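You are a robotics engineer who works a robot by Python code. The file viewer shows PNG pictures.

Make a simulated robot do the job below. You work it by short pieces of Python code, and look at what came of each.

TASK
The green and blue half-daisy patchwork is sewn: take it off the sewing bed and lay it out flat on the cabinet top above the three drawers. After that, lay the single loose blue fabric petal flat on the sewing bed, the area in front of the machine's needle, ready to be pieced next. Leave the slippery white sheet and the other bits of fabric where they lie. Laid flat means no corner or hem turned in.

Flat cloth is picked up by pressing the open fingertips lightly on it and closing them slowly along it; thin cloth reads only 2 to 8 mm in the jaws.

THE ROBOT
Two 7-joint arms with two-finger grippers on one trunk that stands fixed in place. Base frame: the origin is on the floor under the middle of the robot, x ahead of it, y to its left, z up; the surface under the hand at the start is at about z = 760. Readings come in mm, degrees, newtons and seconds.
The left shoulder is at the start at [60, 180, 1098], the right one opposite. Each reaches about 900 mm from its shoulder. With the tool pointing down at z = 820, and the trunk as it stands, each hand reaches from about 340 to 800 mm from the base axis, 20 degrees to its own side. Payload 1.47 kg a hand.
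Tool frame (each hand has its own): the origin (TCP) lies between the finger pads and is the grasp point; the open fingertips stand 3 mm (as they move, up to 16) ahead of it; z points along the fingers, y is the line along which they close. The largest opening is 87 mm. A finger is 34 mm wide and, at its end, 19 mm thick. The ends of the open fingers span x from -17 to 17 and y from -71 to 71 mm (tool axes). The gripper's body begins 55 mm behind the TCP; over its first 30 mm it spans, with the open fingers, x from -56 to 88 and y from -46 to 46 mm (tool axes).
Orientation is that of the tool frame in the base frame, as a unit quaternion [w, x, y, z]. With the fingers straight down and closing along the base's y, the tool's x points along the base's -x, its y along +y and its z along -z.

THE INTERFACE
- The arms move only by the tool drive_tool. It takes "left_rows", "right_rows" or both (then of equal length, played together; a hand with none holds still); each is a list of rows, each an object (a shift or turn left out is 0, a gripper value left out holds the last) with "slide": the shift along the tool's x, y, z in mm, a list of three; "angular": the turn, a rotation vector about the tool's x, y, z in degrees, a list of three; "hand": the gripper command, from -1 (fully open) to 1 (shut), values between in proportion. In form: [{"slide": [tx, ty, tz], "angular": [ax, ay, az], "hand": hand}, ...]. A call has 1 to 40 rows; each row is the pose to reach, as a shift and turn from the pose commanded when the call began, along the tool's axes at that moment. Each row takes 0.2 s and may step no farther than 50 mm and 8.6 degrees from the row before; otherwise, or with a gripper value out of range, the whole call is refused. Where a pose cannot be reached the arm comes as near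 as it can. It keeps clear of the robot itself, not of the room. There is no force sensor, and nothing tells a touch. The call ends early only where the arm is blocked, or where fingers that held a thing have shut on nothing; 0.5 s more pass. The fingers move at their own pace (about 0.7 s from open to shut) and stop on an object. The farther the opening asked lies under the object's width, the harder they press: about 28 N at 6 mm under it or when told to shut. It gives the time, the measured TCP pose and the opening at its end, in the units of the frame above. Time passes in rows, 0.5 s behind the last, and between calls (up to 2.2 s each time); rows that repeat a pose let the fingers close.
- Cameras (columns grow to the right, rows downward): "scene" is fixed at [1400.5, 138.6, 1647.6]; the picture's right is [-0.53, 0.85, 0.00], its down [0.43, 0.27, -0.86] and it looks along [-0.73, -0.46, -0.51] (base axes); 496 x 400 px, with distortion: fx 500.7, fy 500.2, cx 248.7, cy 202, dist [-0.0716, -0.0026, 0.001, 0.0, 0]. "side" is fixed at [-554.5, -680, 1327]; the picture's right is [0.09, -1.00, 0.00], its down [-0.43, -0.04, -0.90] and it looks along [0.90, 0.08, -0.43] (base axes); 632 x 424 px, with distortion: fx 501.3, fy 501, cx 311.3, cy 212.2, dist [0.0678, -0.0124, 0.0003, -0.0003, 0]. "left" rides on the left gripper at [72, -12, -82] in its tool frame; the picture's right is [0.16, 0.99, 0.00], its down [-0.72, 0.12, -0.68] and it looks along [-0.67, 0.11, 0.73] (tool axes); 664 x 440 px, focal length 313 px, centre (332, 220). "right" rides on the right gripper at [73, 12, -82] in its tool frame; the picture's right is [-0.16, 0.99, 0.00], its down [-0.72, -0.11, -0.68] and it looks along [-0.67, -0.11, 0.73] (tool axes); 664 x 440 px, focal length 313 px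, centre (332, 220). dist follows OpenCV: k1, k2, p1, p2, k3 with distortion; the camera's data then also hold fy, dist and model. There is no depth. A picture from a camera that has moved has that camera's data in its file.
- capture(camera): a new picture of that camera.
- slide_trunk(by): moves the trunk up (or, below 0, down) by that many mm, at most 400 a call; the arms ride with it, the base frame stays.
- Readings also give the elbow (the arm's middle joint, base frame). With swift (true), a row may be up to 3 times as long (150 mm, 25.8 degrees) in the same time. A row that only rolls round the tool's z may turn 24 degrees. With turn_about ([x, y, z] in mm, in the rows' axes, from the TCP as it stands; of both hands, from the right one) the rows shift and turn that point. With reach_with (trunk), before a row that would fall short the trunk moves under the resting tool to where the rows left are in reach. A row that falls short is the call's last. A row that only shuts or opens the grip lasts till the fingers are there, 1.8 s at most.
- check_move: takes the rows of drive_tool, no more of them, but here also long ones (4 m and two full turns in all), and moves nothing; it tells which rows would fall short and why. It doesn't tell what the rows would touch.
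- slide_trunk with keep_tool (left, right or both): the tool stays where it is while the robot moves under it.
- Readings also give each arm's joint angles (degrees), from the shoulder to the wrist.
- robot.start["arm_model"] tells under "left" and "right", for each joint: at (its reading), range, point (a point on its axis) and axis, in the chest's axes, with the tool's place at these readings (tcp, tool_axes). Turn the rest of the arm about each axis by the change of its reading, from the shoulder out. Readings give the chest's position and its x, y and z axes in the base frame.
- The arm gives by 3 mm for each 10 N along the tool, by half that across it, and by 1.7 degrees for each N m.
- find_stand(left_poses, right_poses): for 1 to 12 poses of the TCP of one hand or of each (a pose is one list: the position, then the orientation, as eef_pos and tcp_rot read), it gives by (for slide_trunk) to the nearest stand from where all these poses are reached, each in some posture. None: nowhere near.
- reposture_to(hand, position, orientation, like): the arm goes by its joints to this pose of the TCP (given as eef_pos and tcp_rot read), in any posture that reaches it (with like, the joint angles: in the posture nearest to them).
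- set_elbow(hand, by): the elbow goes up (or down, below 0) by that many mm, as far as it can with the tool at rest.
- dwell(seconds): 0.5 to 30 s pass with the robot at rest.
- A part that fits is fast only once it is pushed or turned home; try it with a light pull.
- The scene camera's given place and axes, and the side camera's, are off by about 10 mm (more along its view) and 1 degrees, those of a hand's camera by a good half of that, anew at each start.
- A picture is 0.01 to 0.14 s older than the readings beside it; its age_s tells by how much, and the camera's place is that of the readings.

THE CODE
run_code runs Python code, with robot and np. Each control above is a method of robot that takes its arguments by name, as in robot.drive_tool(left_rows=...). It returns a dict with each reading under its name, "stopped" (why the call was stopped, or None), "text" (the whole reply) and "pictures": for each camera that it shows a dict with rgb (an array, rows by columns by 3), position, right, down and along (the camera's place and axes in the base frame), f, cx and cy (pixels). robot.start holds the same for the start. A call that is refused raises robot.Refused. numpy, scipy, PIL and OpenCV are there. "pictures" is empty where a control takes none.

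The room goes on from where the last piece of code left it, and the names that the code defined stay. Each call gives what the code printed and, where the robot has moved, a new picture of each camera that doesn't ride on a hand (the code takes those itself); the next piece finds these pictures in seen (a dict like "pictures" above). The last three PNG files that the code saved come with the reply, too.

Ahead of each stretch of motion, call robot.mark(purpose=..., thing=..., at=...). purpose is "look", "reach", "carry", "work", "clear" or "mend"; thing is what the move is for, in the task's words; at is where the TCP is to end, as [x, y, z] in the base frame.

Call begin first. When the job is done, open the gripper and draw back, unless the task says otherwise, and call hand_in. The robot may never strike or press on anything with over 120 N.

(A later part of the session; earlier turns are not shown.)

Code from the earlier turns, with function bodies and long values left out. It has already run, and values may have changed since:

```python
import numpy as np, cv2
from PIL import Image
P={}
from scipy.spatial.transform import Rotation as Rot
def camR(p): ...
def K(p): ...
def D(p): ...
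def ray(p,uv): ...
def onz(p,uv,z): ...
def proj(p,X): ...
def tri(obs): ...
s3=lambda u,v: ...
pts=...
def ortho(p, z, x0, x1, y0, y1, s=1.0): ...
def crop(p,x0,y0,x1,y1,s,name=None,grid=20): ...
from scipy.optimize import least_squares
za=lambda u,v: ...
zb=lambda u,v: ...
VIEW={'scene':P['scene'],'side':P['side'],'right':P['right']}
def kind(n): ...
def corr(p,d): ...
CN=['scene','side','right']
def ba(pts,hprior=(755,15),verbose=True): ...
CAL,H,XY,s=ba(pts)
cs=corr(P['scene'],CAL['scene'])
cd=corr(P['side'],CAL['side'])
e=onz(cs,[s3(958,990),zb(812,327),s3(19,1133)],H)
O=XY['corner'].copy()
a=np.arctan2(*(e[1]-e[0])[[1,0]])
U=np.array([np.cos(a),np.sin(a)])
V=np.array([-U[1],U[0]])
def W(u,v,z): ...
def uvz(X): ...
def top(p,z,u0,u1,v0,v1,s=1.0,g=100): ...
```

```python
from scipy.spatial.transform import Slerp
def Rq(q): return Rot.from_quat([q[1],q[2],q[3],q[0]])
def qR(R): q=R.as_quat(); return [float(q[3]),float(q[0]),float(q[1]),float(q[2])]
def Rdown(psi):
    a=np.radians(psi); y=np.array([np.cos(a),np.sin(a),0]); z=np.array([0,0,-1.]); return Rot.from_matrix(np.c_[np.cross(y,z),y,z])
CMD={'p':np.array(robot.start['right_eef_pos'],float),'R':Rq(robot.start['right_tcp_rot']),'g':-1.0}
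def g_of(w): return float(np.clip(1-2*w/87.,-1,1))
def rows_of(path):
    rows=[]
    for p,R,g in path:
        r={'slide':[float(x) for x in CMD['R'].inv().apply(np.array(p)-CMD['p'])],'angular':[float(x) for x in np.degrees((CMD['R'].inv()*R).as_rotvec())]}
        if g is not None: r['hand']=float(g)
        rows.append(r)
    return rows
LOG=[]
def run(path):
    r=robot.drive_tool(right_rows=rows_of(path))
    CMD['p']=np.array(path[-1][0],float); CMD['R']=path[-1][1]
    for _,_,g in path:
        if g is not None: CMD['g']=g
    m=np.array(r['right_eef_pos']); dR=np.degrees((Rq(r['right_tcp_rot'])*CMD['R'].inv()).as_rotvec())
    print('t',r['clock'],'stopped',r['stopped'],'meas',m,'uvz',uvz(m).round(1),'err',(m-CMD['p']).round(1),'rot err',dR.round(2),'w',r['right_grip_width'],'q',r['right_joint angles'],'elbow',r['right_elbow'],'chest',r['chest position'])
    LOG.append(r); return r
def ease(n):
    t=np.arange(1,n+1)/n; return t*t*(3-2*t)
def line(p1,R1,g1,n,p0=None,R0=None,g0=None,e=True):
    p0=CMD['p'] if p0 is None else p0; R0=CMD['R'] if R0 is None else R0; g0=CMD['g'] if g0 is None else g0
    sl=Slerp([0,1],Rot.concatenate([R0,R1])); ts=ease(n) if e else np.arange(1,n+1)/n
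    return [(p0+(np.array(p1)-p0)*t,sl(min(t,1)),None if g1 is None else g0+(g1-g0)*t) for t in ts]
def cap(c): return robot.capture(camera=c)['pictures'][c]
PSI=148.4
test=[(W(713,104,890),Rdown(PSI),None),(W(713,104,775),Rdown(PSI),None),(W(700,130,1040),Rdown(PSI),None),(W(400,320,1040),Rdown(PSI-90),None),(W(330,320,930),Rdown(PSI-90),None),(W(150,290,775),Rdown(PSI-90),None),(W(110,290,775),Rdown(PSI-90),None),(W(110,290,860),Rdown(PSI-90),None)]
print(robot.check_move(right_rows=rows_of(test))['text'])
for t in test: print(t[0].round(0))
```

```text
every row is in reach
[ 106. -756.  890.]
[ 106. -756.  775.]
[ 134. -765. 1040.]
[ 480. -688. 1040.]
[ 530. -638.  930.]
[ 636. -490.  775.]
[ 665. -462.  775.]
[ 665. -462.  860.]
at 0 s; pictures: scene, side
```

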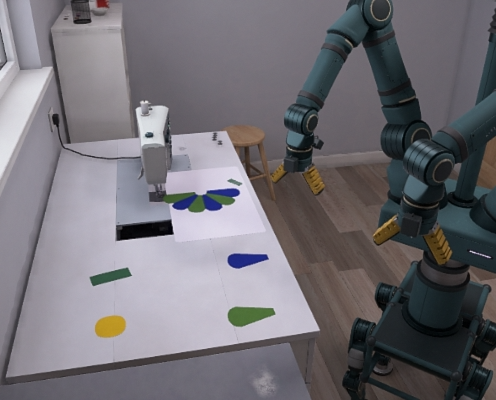

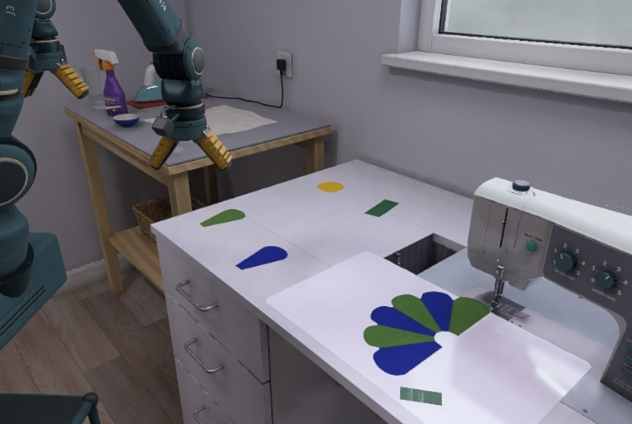

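```python
robot.mark(purpose='reach',thing='green and blue half-daisy patchwork',at=[float(x) for x in W(713,104,773)])
r=run(line(W(713,104,880),Rdown(PSI),g_of(50),16))
VIEW['r1']=cap('right'); crop(VIEW['r1'],0,0,664,440,2,'a.png',50)
```

```text
t 3.7 stopped None meas [ 107.3 -755.8  880.2] uvz [712.4 104.9 880.2] err [ 1.  -0.2  0.2] rot err [ 0.16 -0.04  0.01] w 52.6 q [81.2, 33.4, -5.8, 82.1, 2.4, 44.8, -145.2] elbow [92.2, -490.4, 1285.1] chest [29.6, 1.1, 1097.4]
at 4 s; pictures: scene, side, a.png
```

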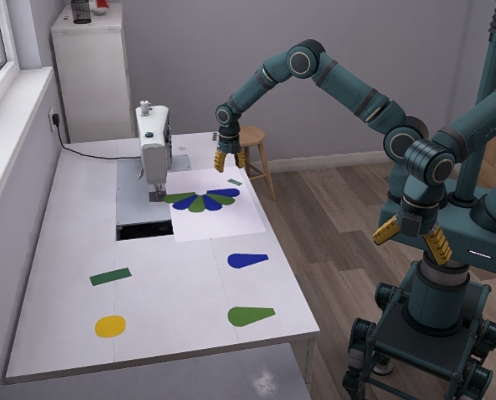

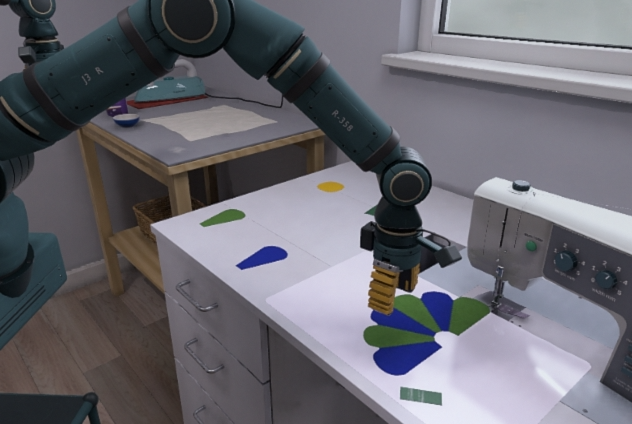

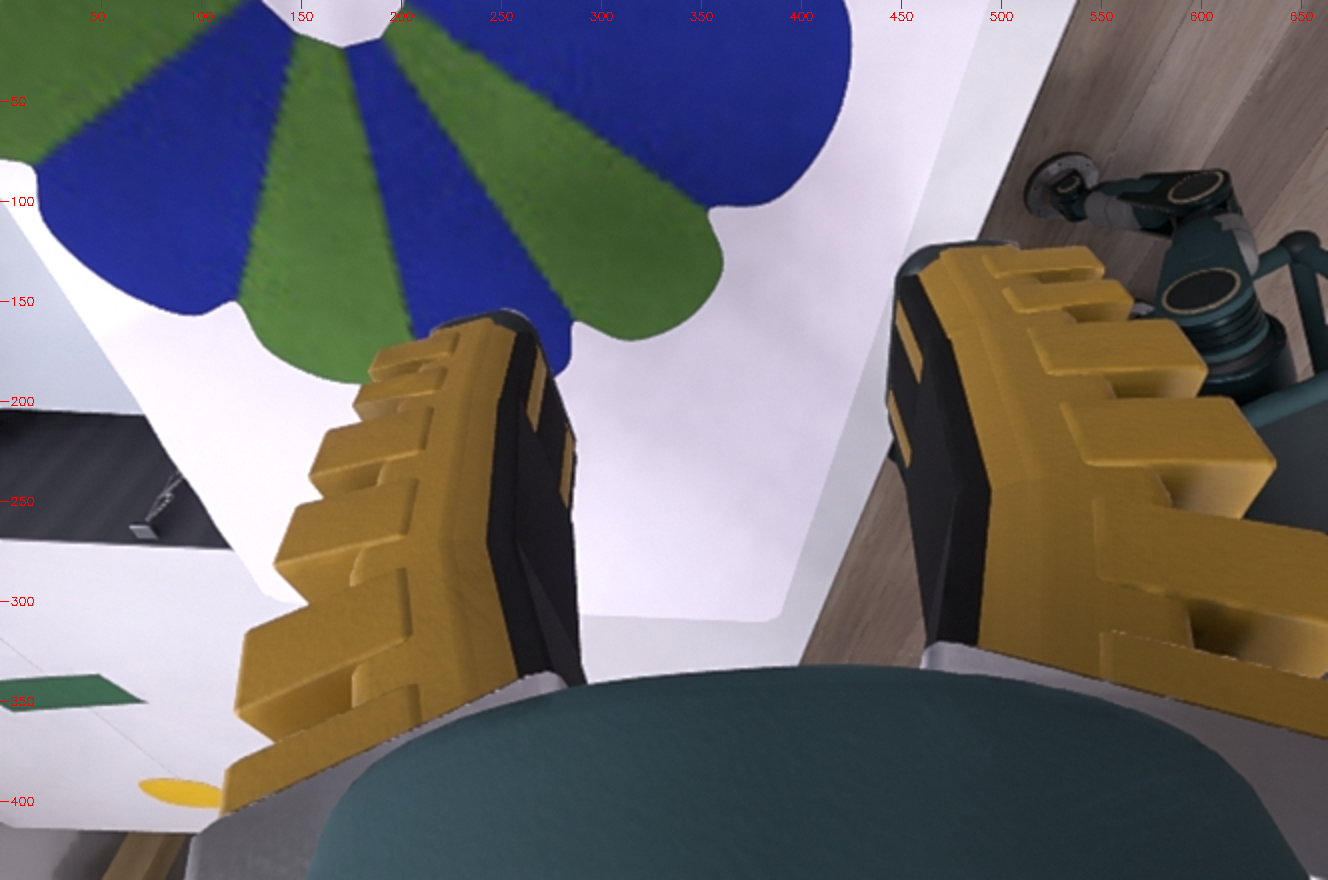

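```python
s2=lambda u,v:((u+.5)/2-.5,(v+.5)/2-.5)
for k,uv in {'n12':(708,208),'n23':(573,321),'n45':(238,301),'n56':(35,165),'sA':(149,703),'sB':(100,674)}.items(): pts[k].append(('r1',s2(*uv)))
pts['i23']=[('side',za(506,586)),('r1',s2(383,38))]
pts['i34']=[('side',za(519,557)),('r1',s2(343,47))]
pts['i45']=[('side',za(549,546)),('r1',s2(294,32))]
CAL,H,XY,s=ba(pts)
for k in pts:
    for c,uv in pts[k]:
        if c=='r1': print(k,(proj(corr(VIEW[c],CAL['right']),np.r_[XY[k],H])[0]-uv).round(1),uvz(np.r_[XY[k],H]).round(1))
Image.fromarray(top(corr(VIEW['r1'],CAL['right']),H,550,850,0,350,2.5,50)).save('a.png')
crop(seen['side'],350,210,470,330,8,'b.png',10)
crop(seen['scene'],200,115,260,180,14,'c.png',10)
```

```text
h 758.2 +- 4.0 cost 16.770433471100507
[[  7.19  -1.72 -11.04  -0.42   0.05   0.6 ]
 [  0.02  -1.68  -7.1   -0.16  -0.2   -0.67]
 [ -6.5    1.14  10.69   0.22   0.61  -0.27]]
n12 [-0.1  0.1] [694.4  97.2 758.2]
n23 [-0.  -0.4] [649.7 141.9 758.2]
n45 [-0.  -0.1] [649.8 261.6 758.2]
n56 [0.2 0.1] [694.3 304.9 758.2]
sA [-0.4 -0.5] [310.9 456.8 758.2]
sB [-0.2  0.3] [351.4 468.8 758.2]
i23 [ 0.1 -0.4] [735.4 189.9 758.2]
i34 [-0.1  0.3] [732.3 201.4 758.2]
i45 [0.2 0.3] [734.9 213.5 758.2]
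at 4 s; pictures: a.png, b.png, c.png
```

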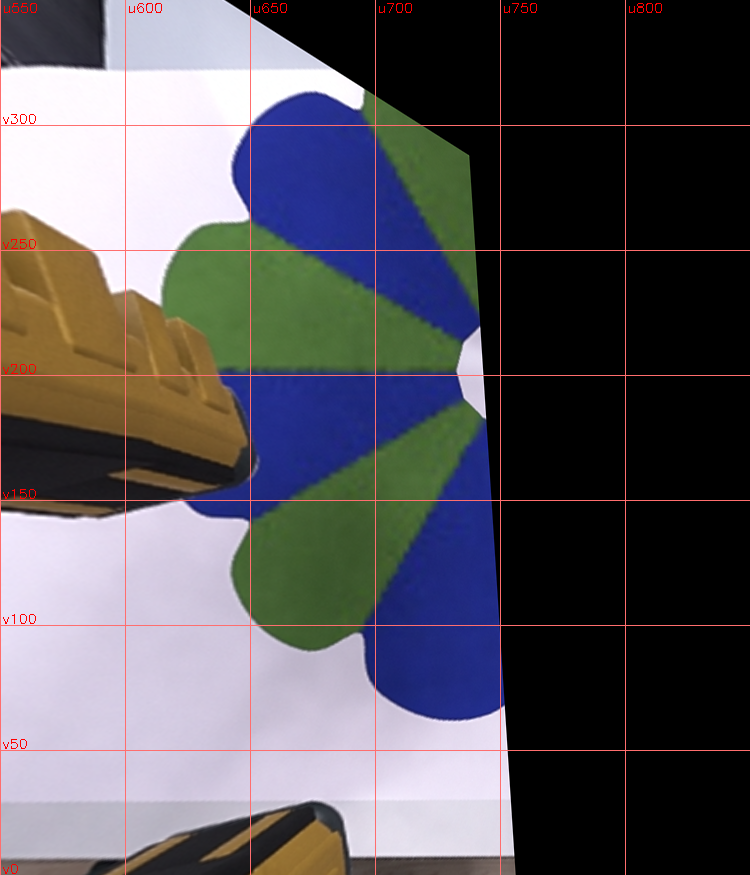

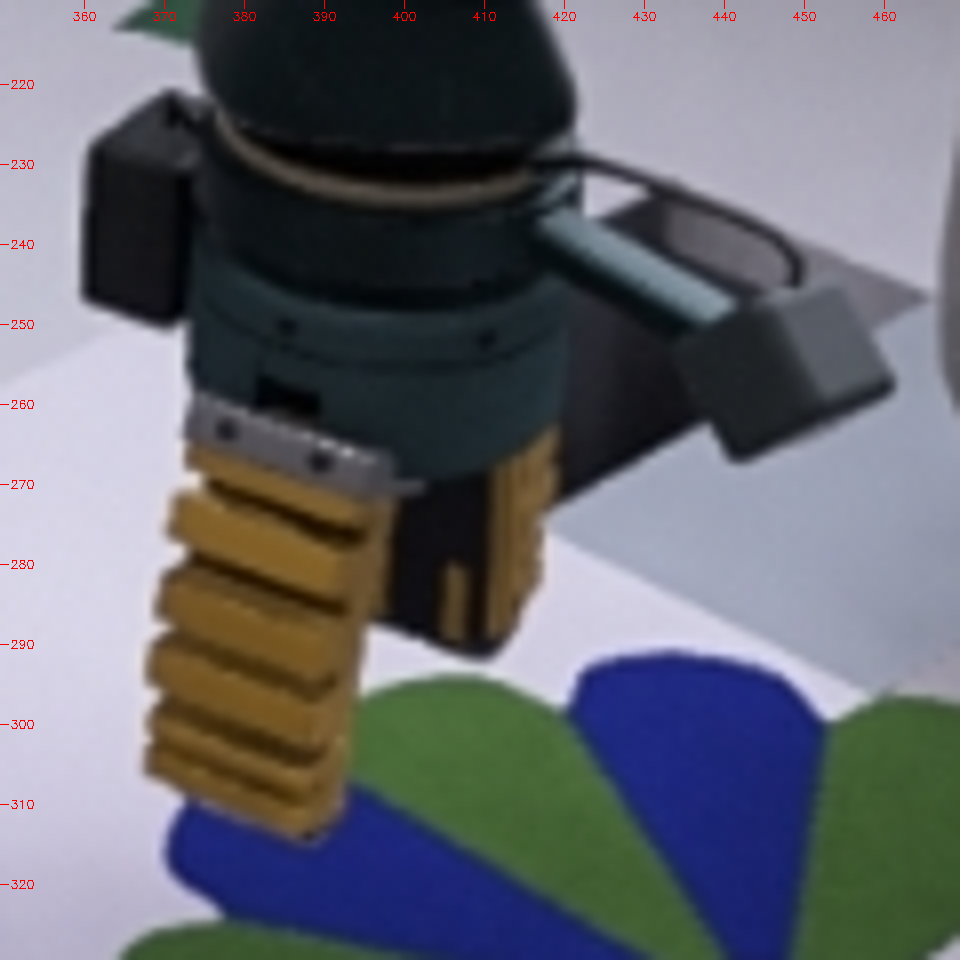

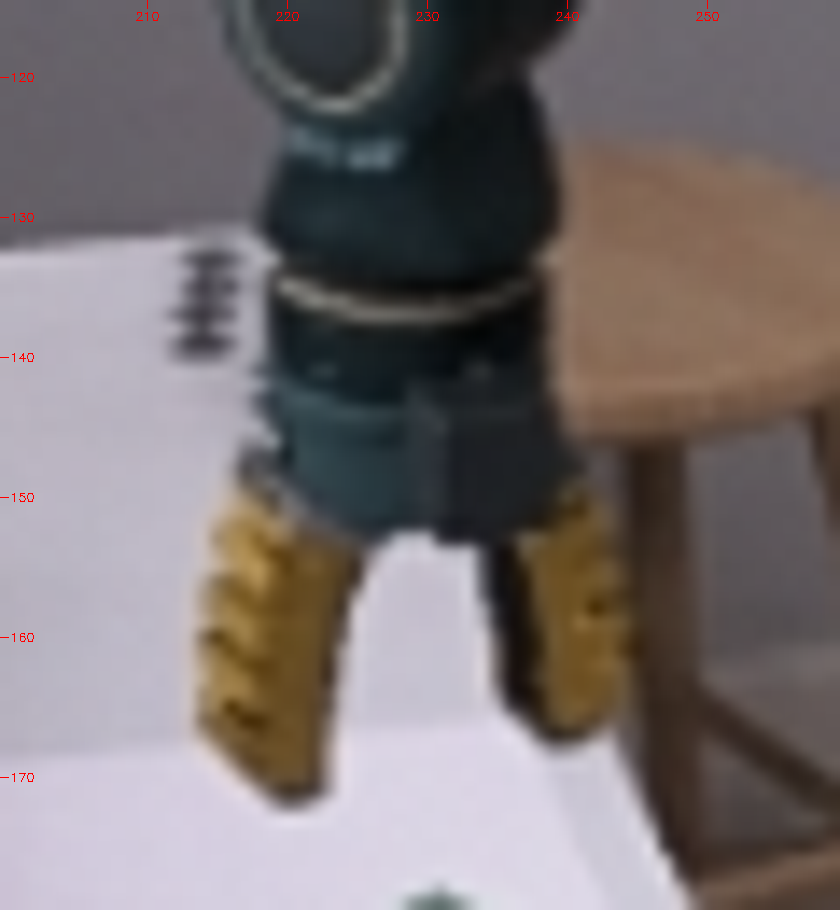

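```python
cs=corr(P['scene'],CAL['scene']); cd=corr(P['side'],CAL['side'])
m=np.array(r['right_eef_pos']); R=Rq(r['right_tcp_rot'])
T=[m+R.apply(t) for t in ([0,33,12],[0,-33,12],[14,33,12],[-14,33,12],[14,-33,12])]
print(proj(cs,T).round(1),proj(cd,T).round(1),proj(corr(VIEW['r1'],CAL['right']),T).round(1),proj(VIEW['r1'],T).round(1))
robot.mark(purpose='reach',thing='green and blue half-daisy patchwork',at=[float(x) for x in W(717,109,773)])
r=run(line(W(717,109,800),Rdown(PSI),None,5))
VIEW['r2']=cap('right'); crop(VIEW['r2'],0,0,664,440,2,'a.png',50)
crop(cap('side'),340,260,480,400,7,'b.png',10);
```

```text
[[236.8 165.5]
 [219.6 169. ]
 [235.2 163.9]
 [238.5 167. ]
 [218.1 167.4]] [[384.4 306.7]
 [404.  286.9]
 [392.6 310. ]
 [376.3 303.5]
 [411.9 289.8]] [[450.9 169.4]
 [260.4 195.4]
 [454.8 130.8]
 [447.6 201.5]
 [246.5 162.3]] [[418.9 179. ]
 [246.9 201.2]
 [419.9 145.2]
 [418.  207.6]
 [233.6 171.5]]
t 5.1 stopped None meas [ 107.7 -761.8  798.1] uvz [716.4 109.4 798.1] err [ 0.7  0.1 -1.9] rot err [ 0.26  0.01 -0.09] w 52.6 q [82.3, 43.5, -4.9, 77.1, 2.7, 39.6, -145.2] elbow [94.6, -521.1, 1225.8] chest [29.6, 0.9, 1097.4]
at 5 s; pictures: scene, side, a.png, b.png
```

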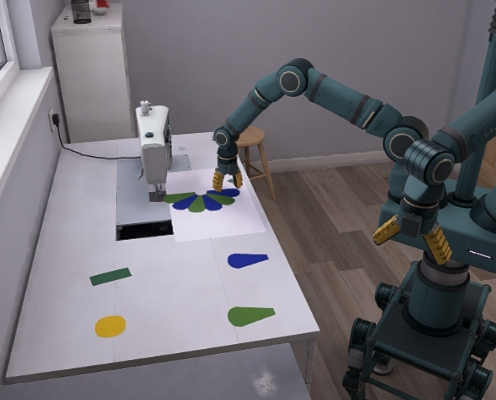

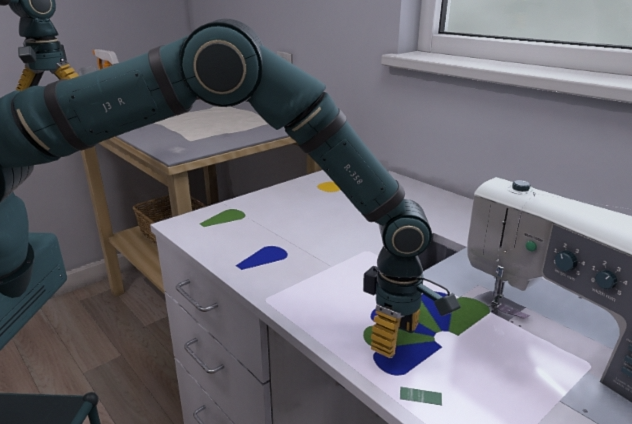

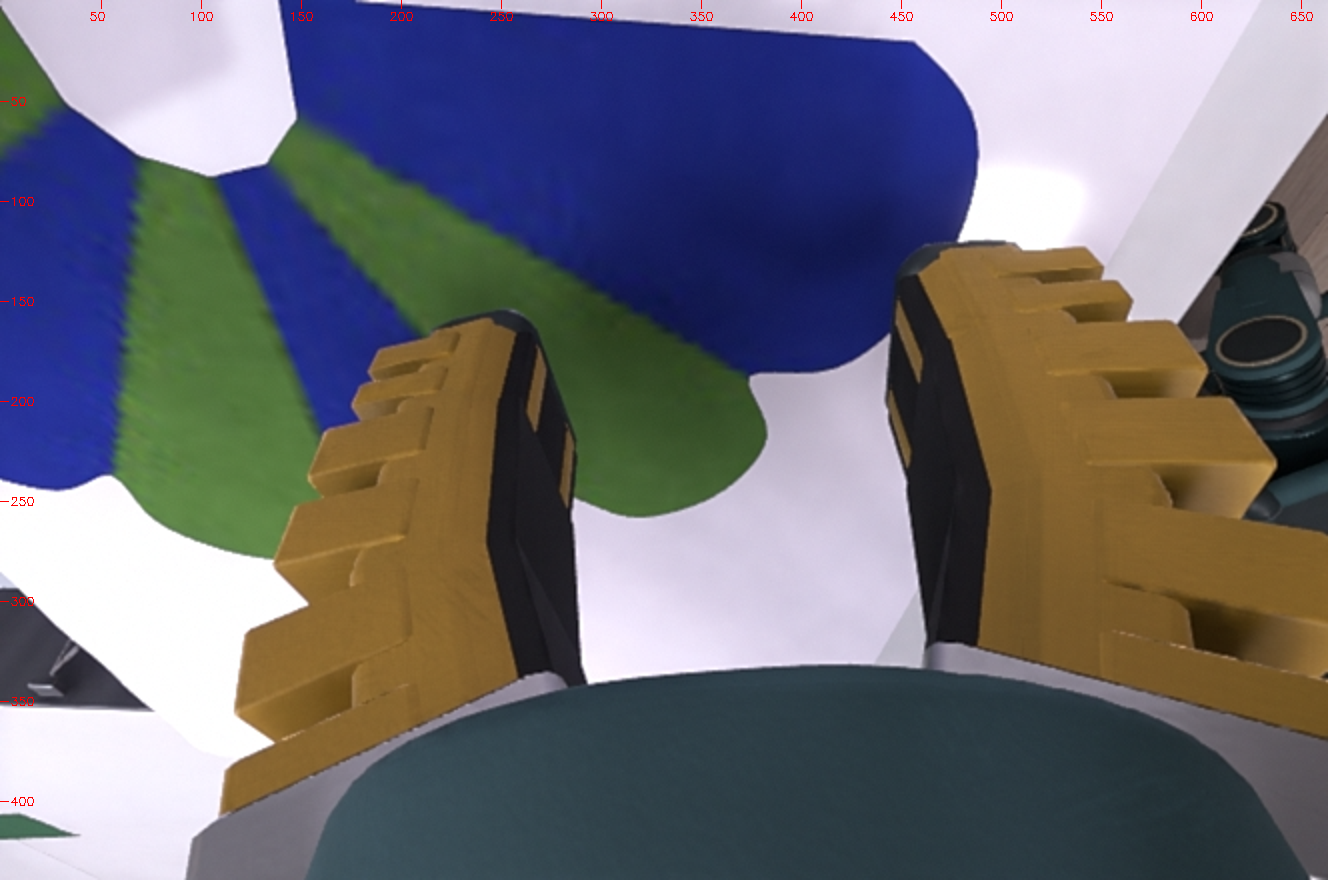

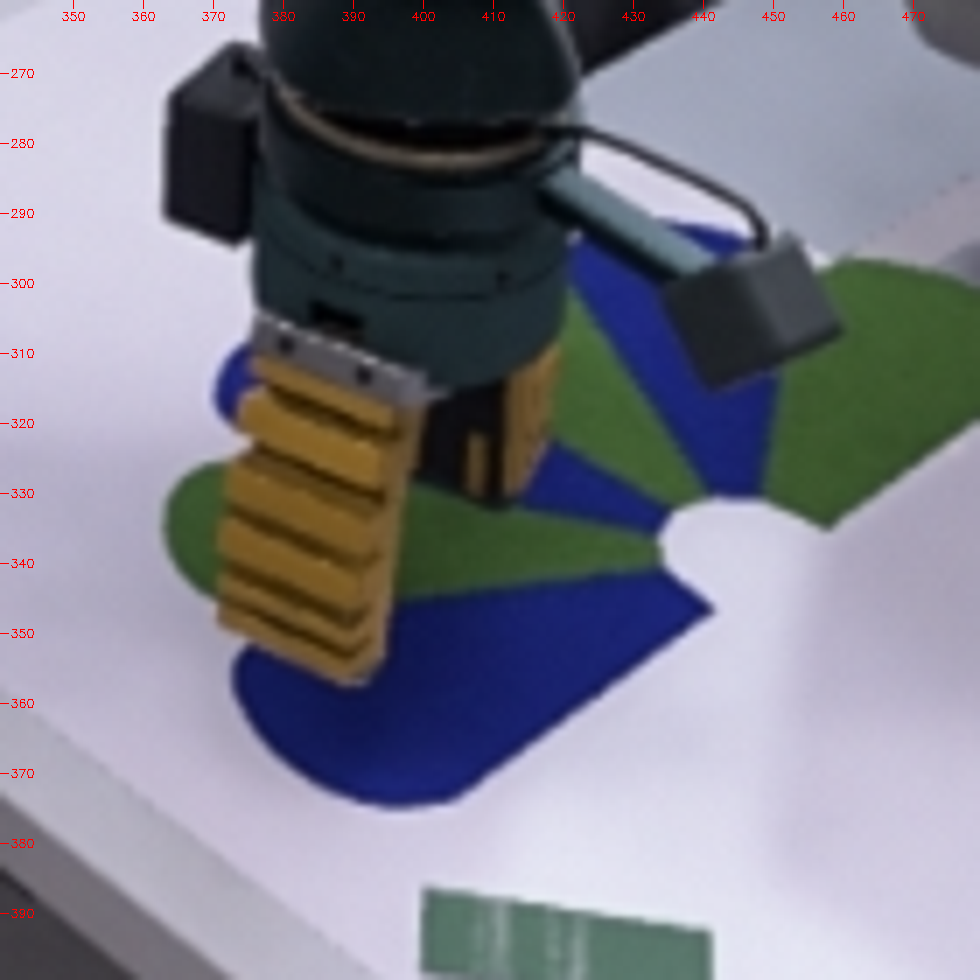

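```python
for k,uv in {'n12':(749,376),'n45':(111,475),'sA':(81,835),'sB':(19,813),'i23':(268,164),'i34':(212,177),'i45':(136,155)}.items(): pts[k].append(('r2',s2(*uv)))
CAL,H,XY,s=ba(pts)
for k in pts:
    for c,uv in pts[k]:
        if c in('r1','r2'): print(k,c,(proj(corr(VIEW[c],CAL['right']),np.r_[XY[k],H])[0]-uv).round(1),uvz(np.r_[XY[k],H]).round(1))
c2=corr(VIEW['r2'],CAL['right'])
m=np.array(r['right_eef_pos']); R=Rq(r['right_tcp_rot'])
print('cam in tool',R.inv().apply(c2['position']-m), R.inv().apply(VIEW['r2']['position']-m))
im=top(c2,H,600,800,20,260,4,50)
for sgn in(1,-1):
    T=uvz([m+R.apply([x,sgn*y,12]) for x,y in((-15,30),(15,30),(15,40),(-15,40))])
    cv2.polylines(im,[np.int32(np.c_[(T[:,0]-600)*4,(260-T[:,1])*4])],True,(255,255,0),1)
Image.fromarray(im).save('a.png')
# finger tip points in tool frame, on plane x=+14
def toolpt(c,m,R,uv,x=14):
    d=R.inv().apply(ray(c,uv)[0]); o=R.inv().apply(c['position']-m); return (o+d*(x-o[0])/d[0]).round(1)
for uv in [(925,245),(905,262),(505,309),(528,320)]: print(toolpt(c2,m,R,s2(*uv)))
c0=corr(P['right'],CAL['right'])
for uv in [(160,187),(590,124)]: print(toolpt(c0,np.array(robot.start['right_eef_pos']),Rq(robot.start['right_tcp_rot']),uv))
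```

```text
h 758.2 +- 3.7 cost 18.16640523925915
[[  7.35  -1.73 -10.95  -0.42   0.06   0.58]
 [ -0.4   -2.    -7.42  -0.15  -0.22  -0.69]
 [ -6.72   0.98  10.67   0.26   0.57  -0.29]]
n12 r1 [0.5 0.5] [694.3  96.9 758.2]
n12 r2 [-0.5 -0.5] [694.3  96.9 758.2]
n23 r1 [ 0.  -0.4] [649.8 141.9 758.2]
n45 r1 [-0.3 -0. ] [649.9 261.7 758.2]
n45 r2 [ 0.3 -0.1] [649.9 261.7 758.2]
n56 r1 [0.2 0.1] [694.4 304.7 758.2]
sA r1 [-0.4 -0.5] [311.1 456.7 758.2]
sA r2 [0. 0.] [311.1 456.7 758.2]
sB r1 [-0.4  0.3] [351.9 468.7 758.2]
sB r2 [0.1 0.3] [351.9 468.7 758.2]
i23 r1 [-0.1 -0.3] [735.4 190.  758.2]
i23 r2 [ 0.2 -0.1] [735.4 190.  758.2]
i34 r1 [0.3 0.2] [732.3 201.2 758.2]
i34 r2 [-0.3  0.1] [732.3 201.2 758.2]
i45 r1 [ 0.6 -0.2] [735.2 213.1 758.2]
i45 r2 [-0.3  0.5] [735.2 213.1 758.2]
cam in tool [ 64.67810392   3.46261012 -75.9719972 ] [ 71.45827702  11.37348632 -83.13632452]
[14.  35.8 17.3]
[14.  31.6 13. ]
[ 14.  -33.4  17.1]
[ 14.  -28.5  12.4]
[ 14.  -59.8   7.3]
[14.  68.9  8.1]
at 5 s; pictures: a.png
```

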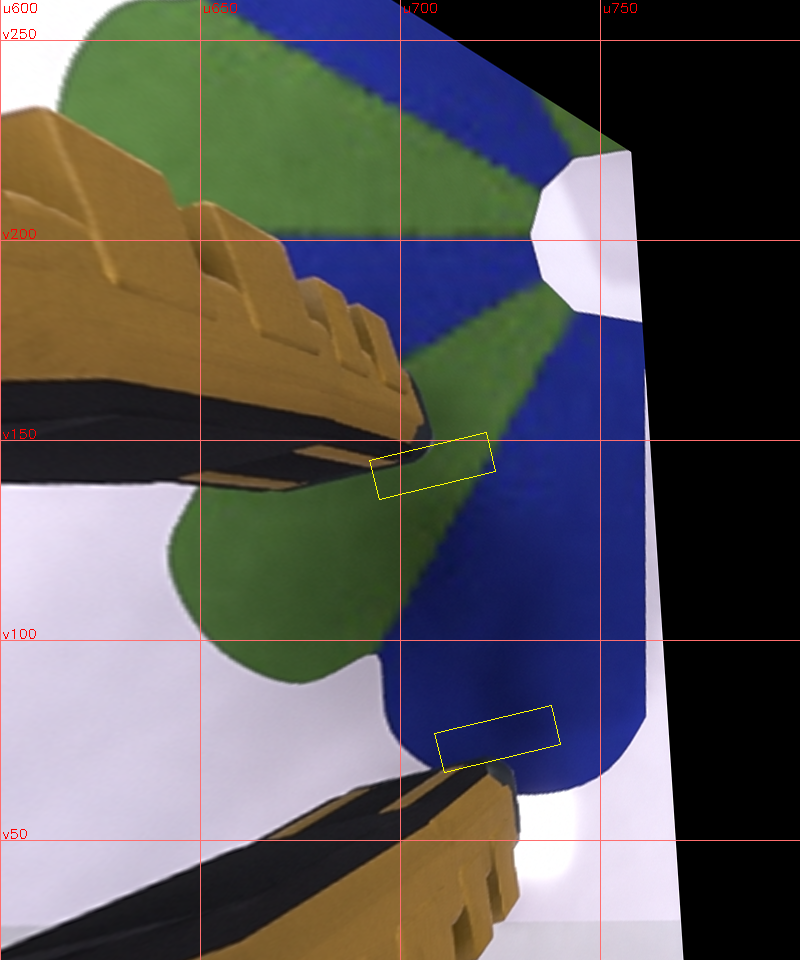

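```python
robot.mark(purpose='reach',thing='green and blue half-daisy patchwork',at=[float(x) for x in W(721,111,775)])
r=run(line(W(721,111,775),Rdown(PSI),None,5))
VIEW['r3']=cap('right'); crop(VIEW['r3'],0,0,664,440,2,'a.png',50)
crop(cap('side'),340,260,480,400,7,'b.png',10);
```

```text
t 7.1 stopped None meas [ 107.  -767.3  778.6] uvz [720.8 112.8 778.6] err [ 1.5 -1.1  3.6] rot err [ 0.    0.   -0.09] w 42.7 q [82.8, 46.7, -4.6, 74.5, 2.7, 38.9, -145.3] elbow [92.6, -528.4, 1204.7] chest [29.6, 1.2, 1097.4]
at 7 s; pictures: scene, side, a.png, b.png
```

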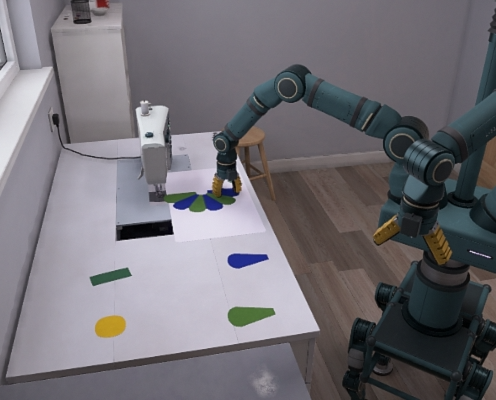

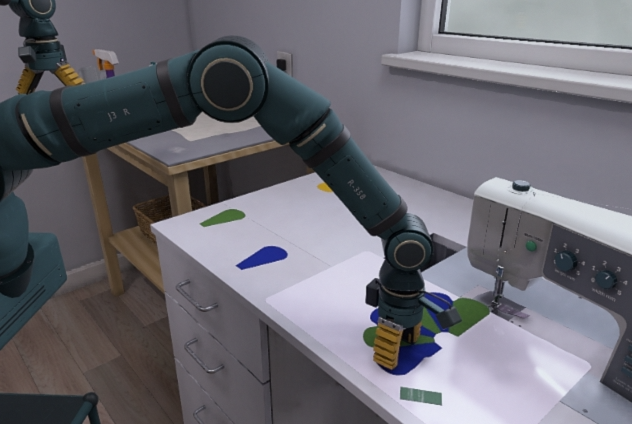

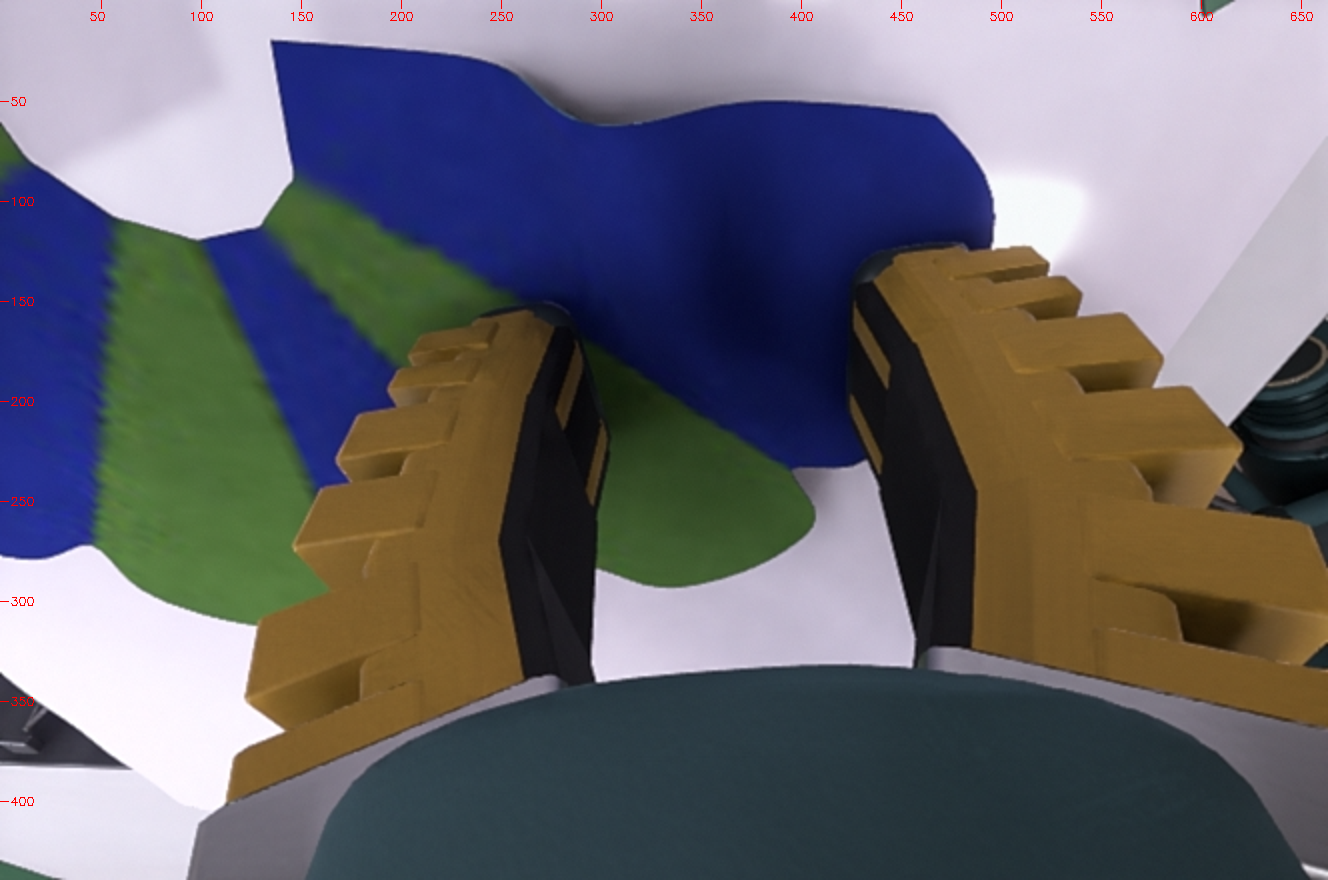

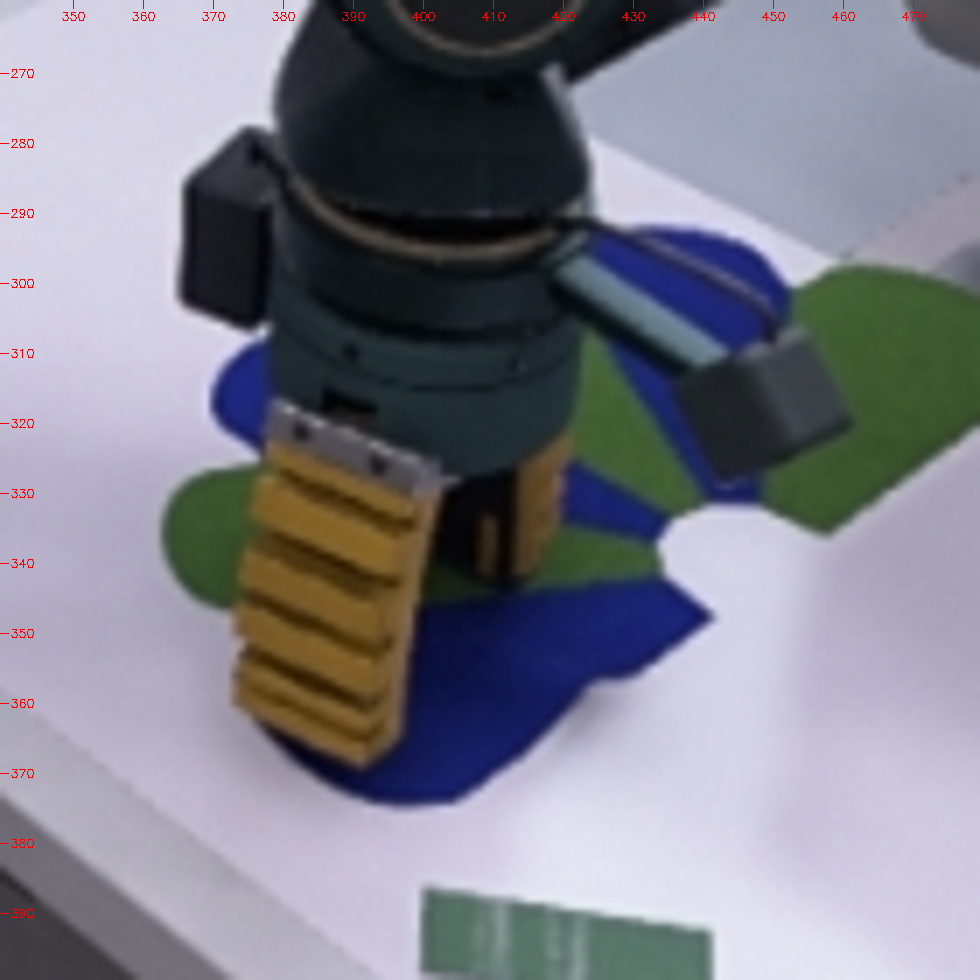

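```python
robot.mark(purpose='reach',thing='green and blue half-daisy patchwork',at=[float(x) for x in W(721,111,777)])
ws=[42,35,28,21,14,7,0,0]; zs=[775.5,776,776.5,777,777,777,777,777]
r=run([(W(721,111,z),Rdown(PSI),g_of(w)) for w,z in zip(ws,zs)])
crop(cap('right'),0,0,664,440,2,'a.png',50)
crop(cap('side'),340,260,500,410,6,'b.png',10);
```

```text
t 15.7 stopped None meas [ 105.2 -766.   777.8] uvz [721.1 110.6 777.8] err [-0.3  0.2  0.8] rot err [ 0.    0.   -0.09] w 5.5 q [82.9, 46.6, -4.5, 74.7, 2.6, 38.8, -145.4] elbow [90.4, -527.7, 1206.9] chest [29.6, 1.0, 1097.4]
at 16 s; pictures: scene, side, a.png, b.png
```

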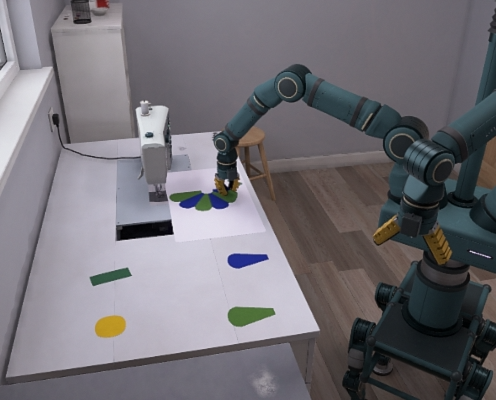

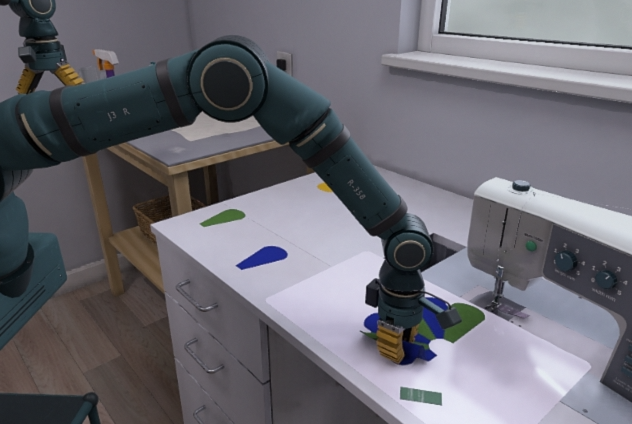

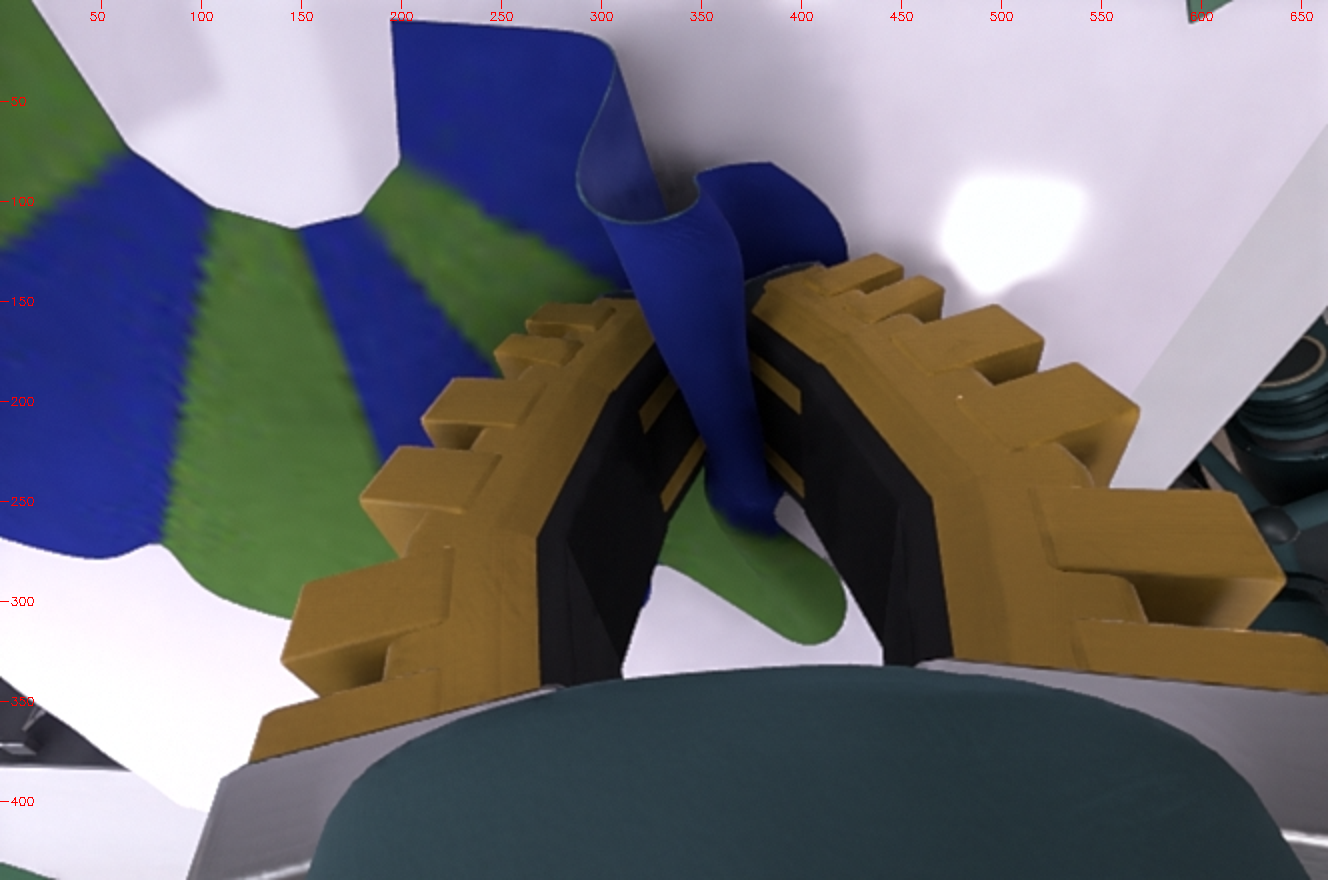

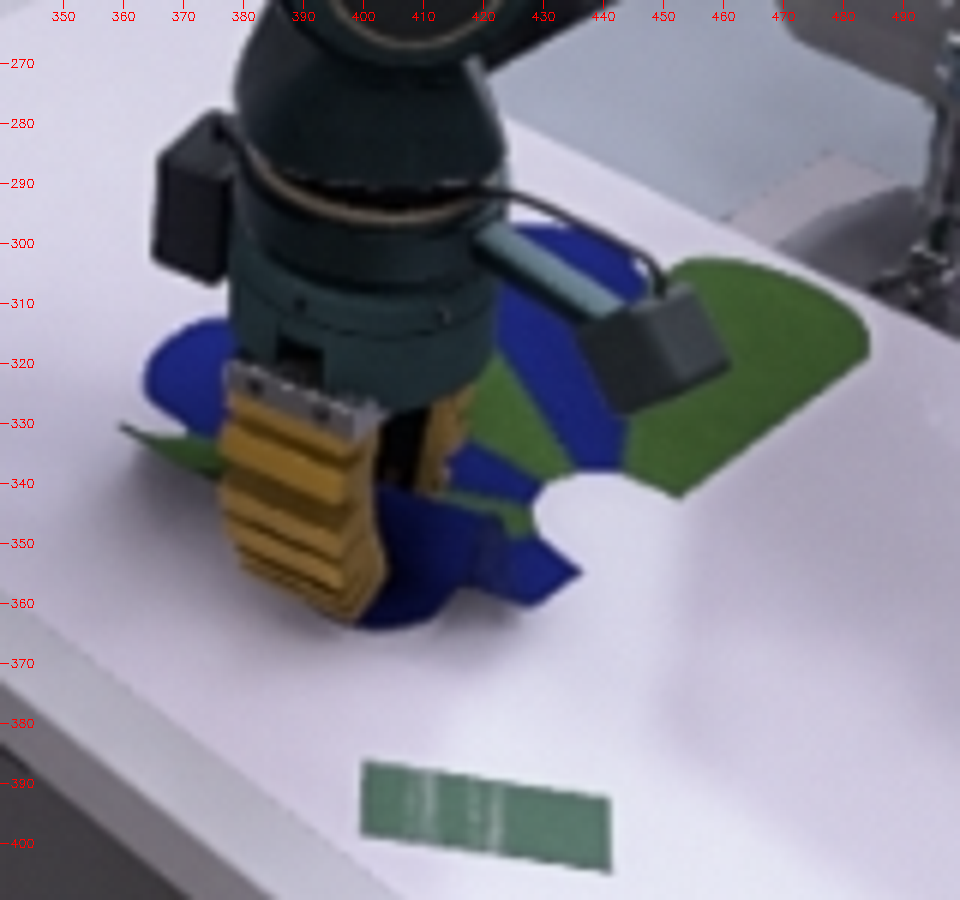

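```python
robot.mark(purpose='carry',thing='green and blue half-daisy patchwork',at=[float(x) for x in W(180,290,779)])
def bez(P0,P1,P2,t): return (1-t)**2*np.array(P0)+2*t*(1-t)*np.array(P1)+t*t*np.array(P2)
path=[(bez(CMD['p'],W(715,135,900),W(680,150,1020),t),Rdown(PSI-8*t*t),None) for t in ease(14)]
r=run(path)
crop(cap('right'),0,0,664,440,2,'a.png',50)
crop(cap('side'),280,130,520,410,4,'b.png',20);
crop(cap('scene'),140,70,290,240,6,'c.png',20);
```

```text
t 17.8 stopped stopped in row 9 (right hand): the held thing left the tool; the commanded pose is now the measured one meas [ 140.9 -772.2  946.9] uvz [700.2 140.2 946.9] err [-21.2  -7.4 -73.1] rot err [-0.15  0.31  4.27] w 0.0 q [77.4, 30.1, -6.3, 75.8, 0.2, 54.2, -136.9] elbow [105.6, -478.9, 1302.9] chest [29.6, 1.4, 1097.4]
at 19 s; pictures: scene, side, a.png, b.png, c.png
```

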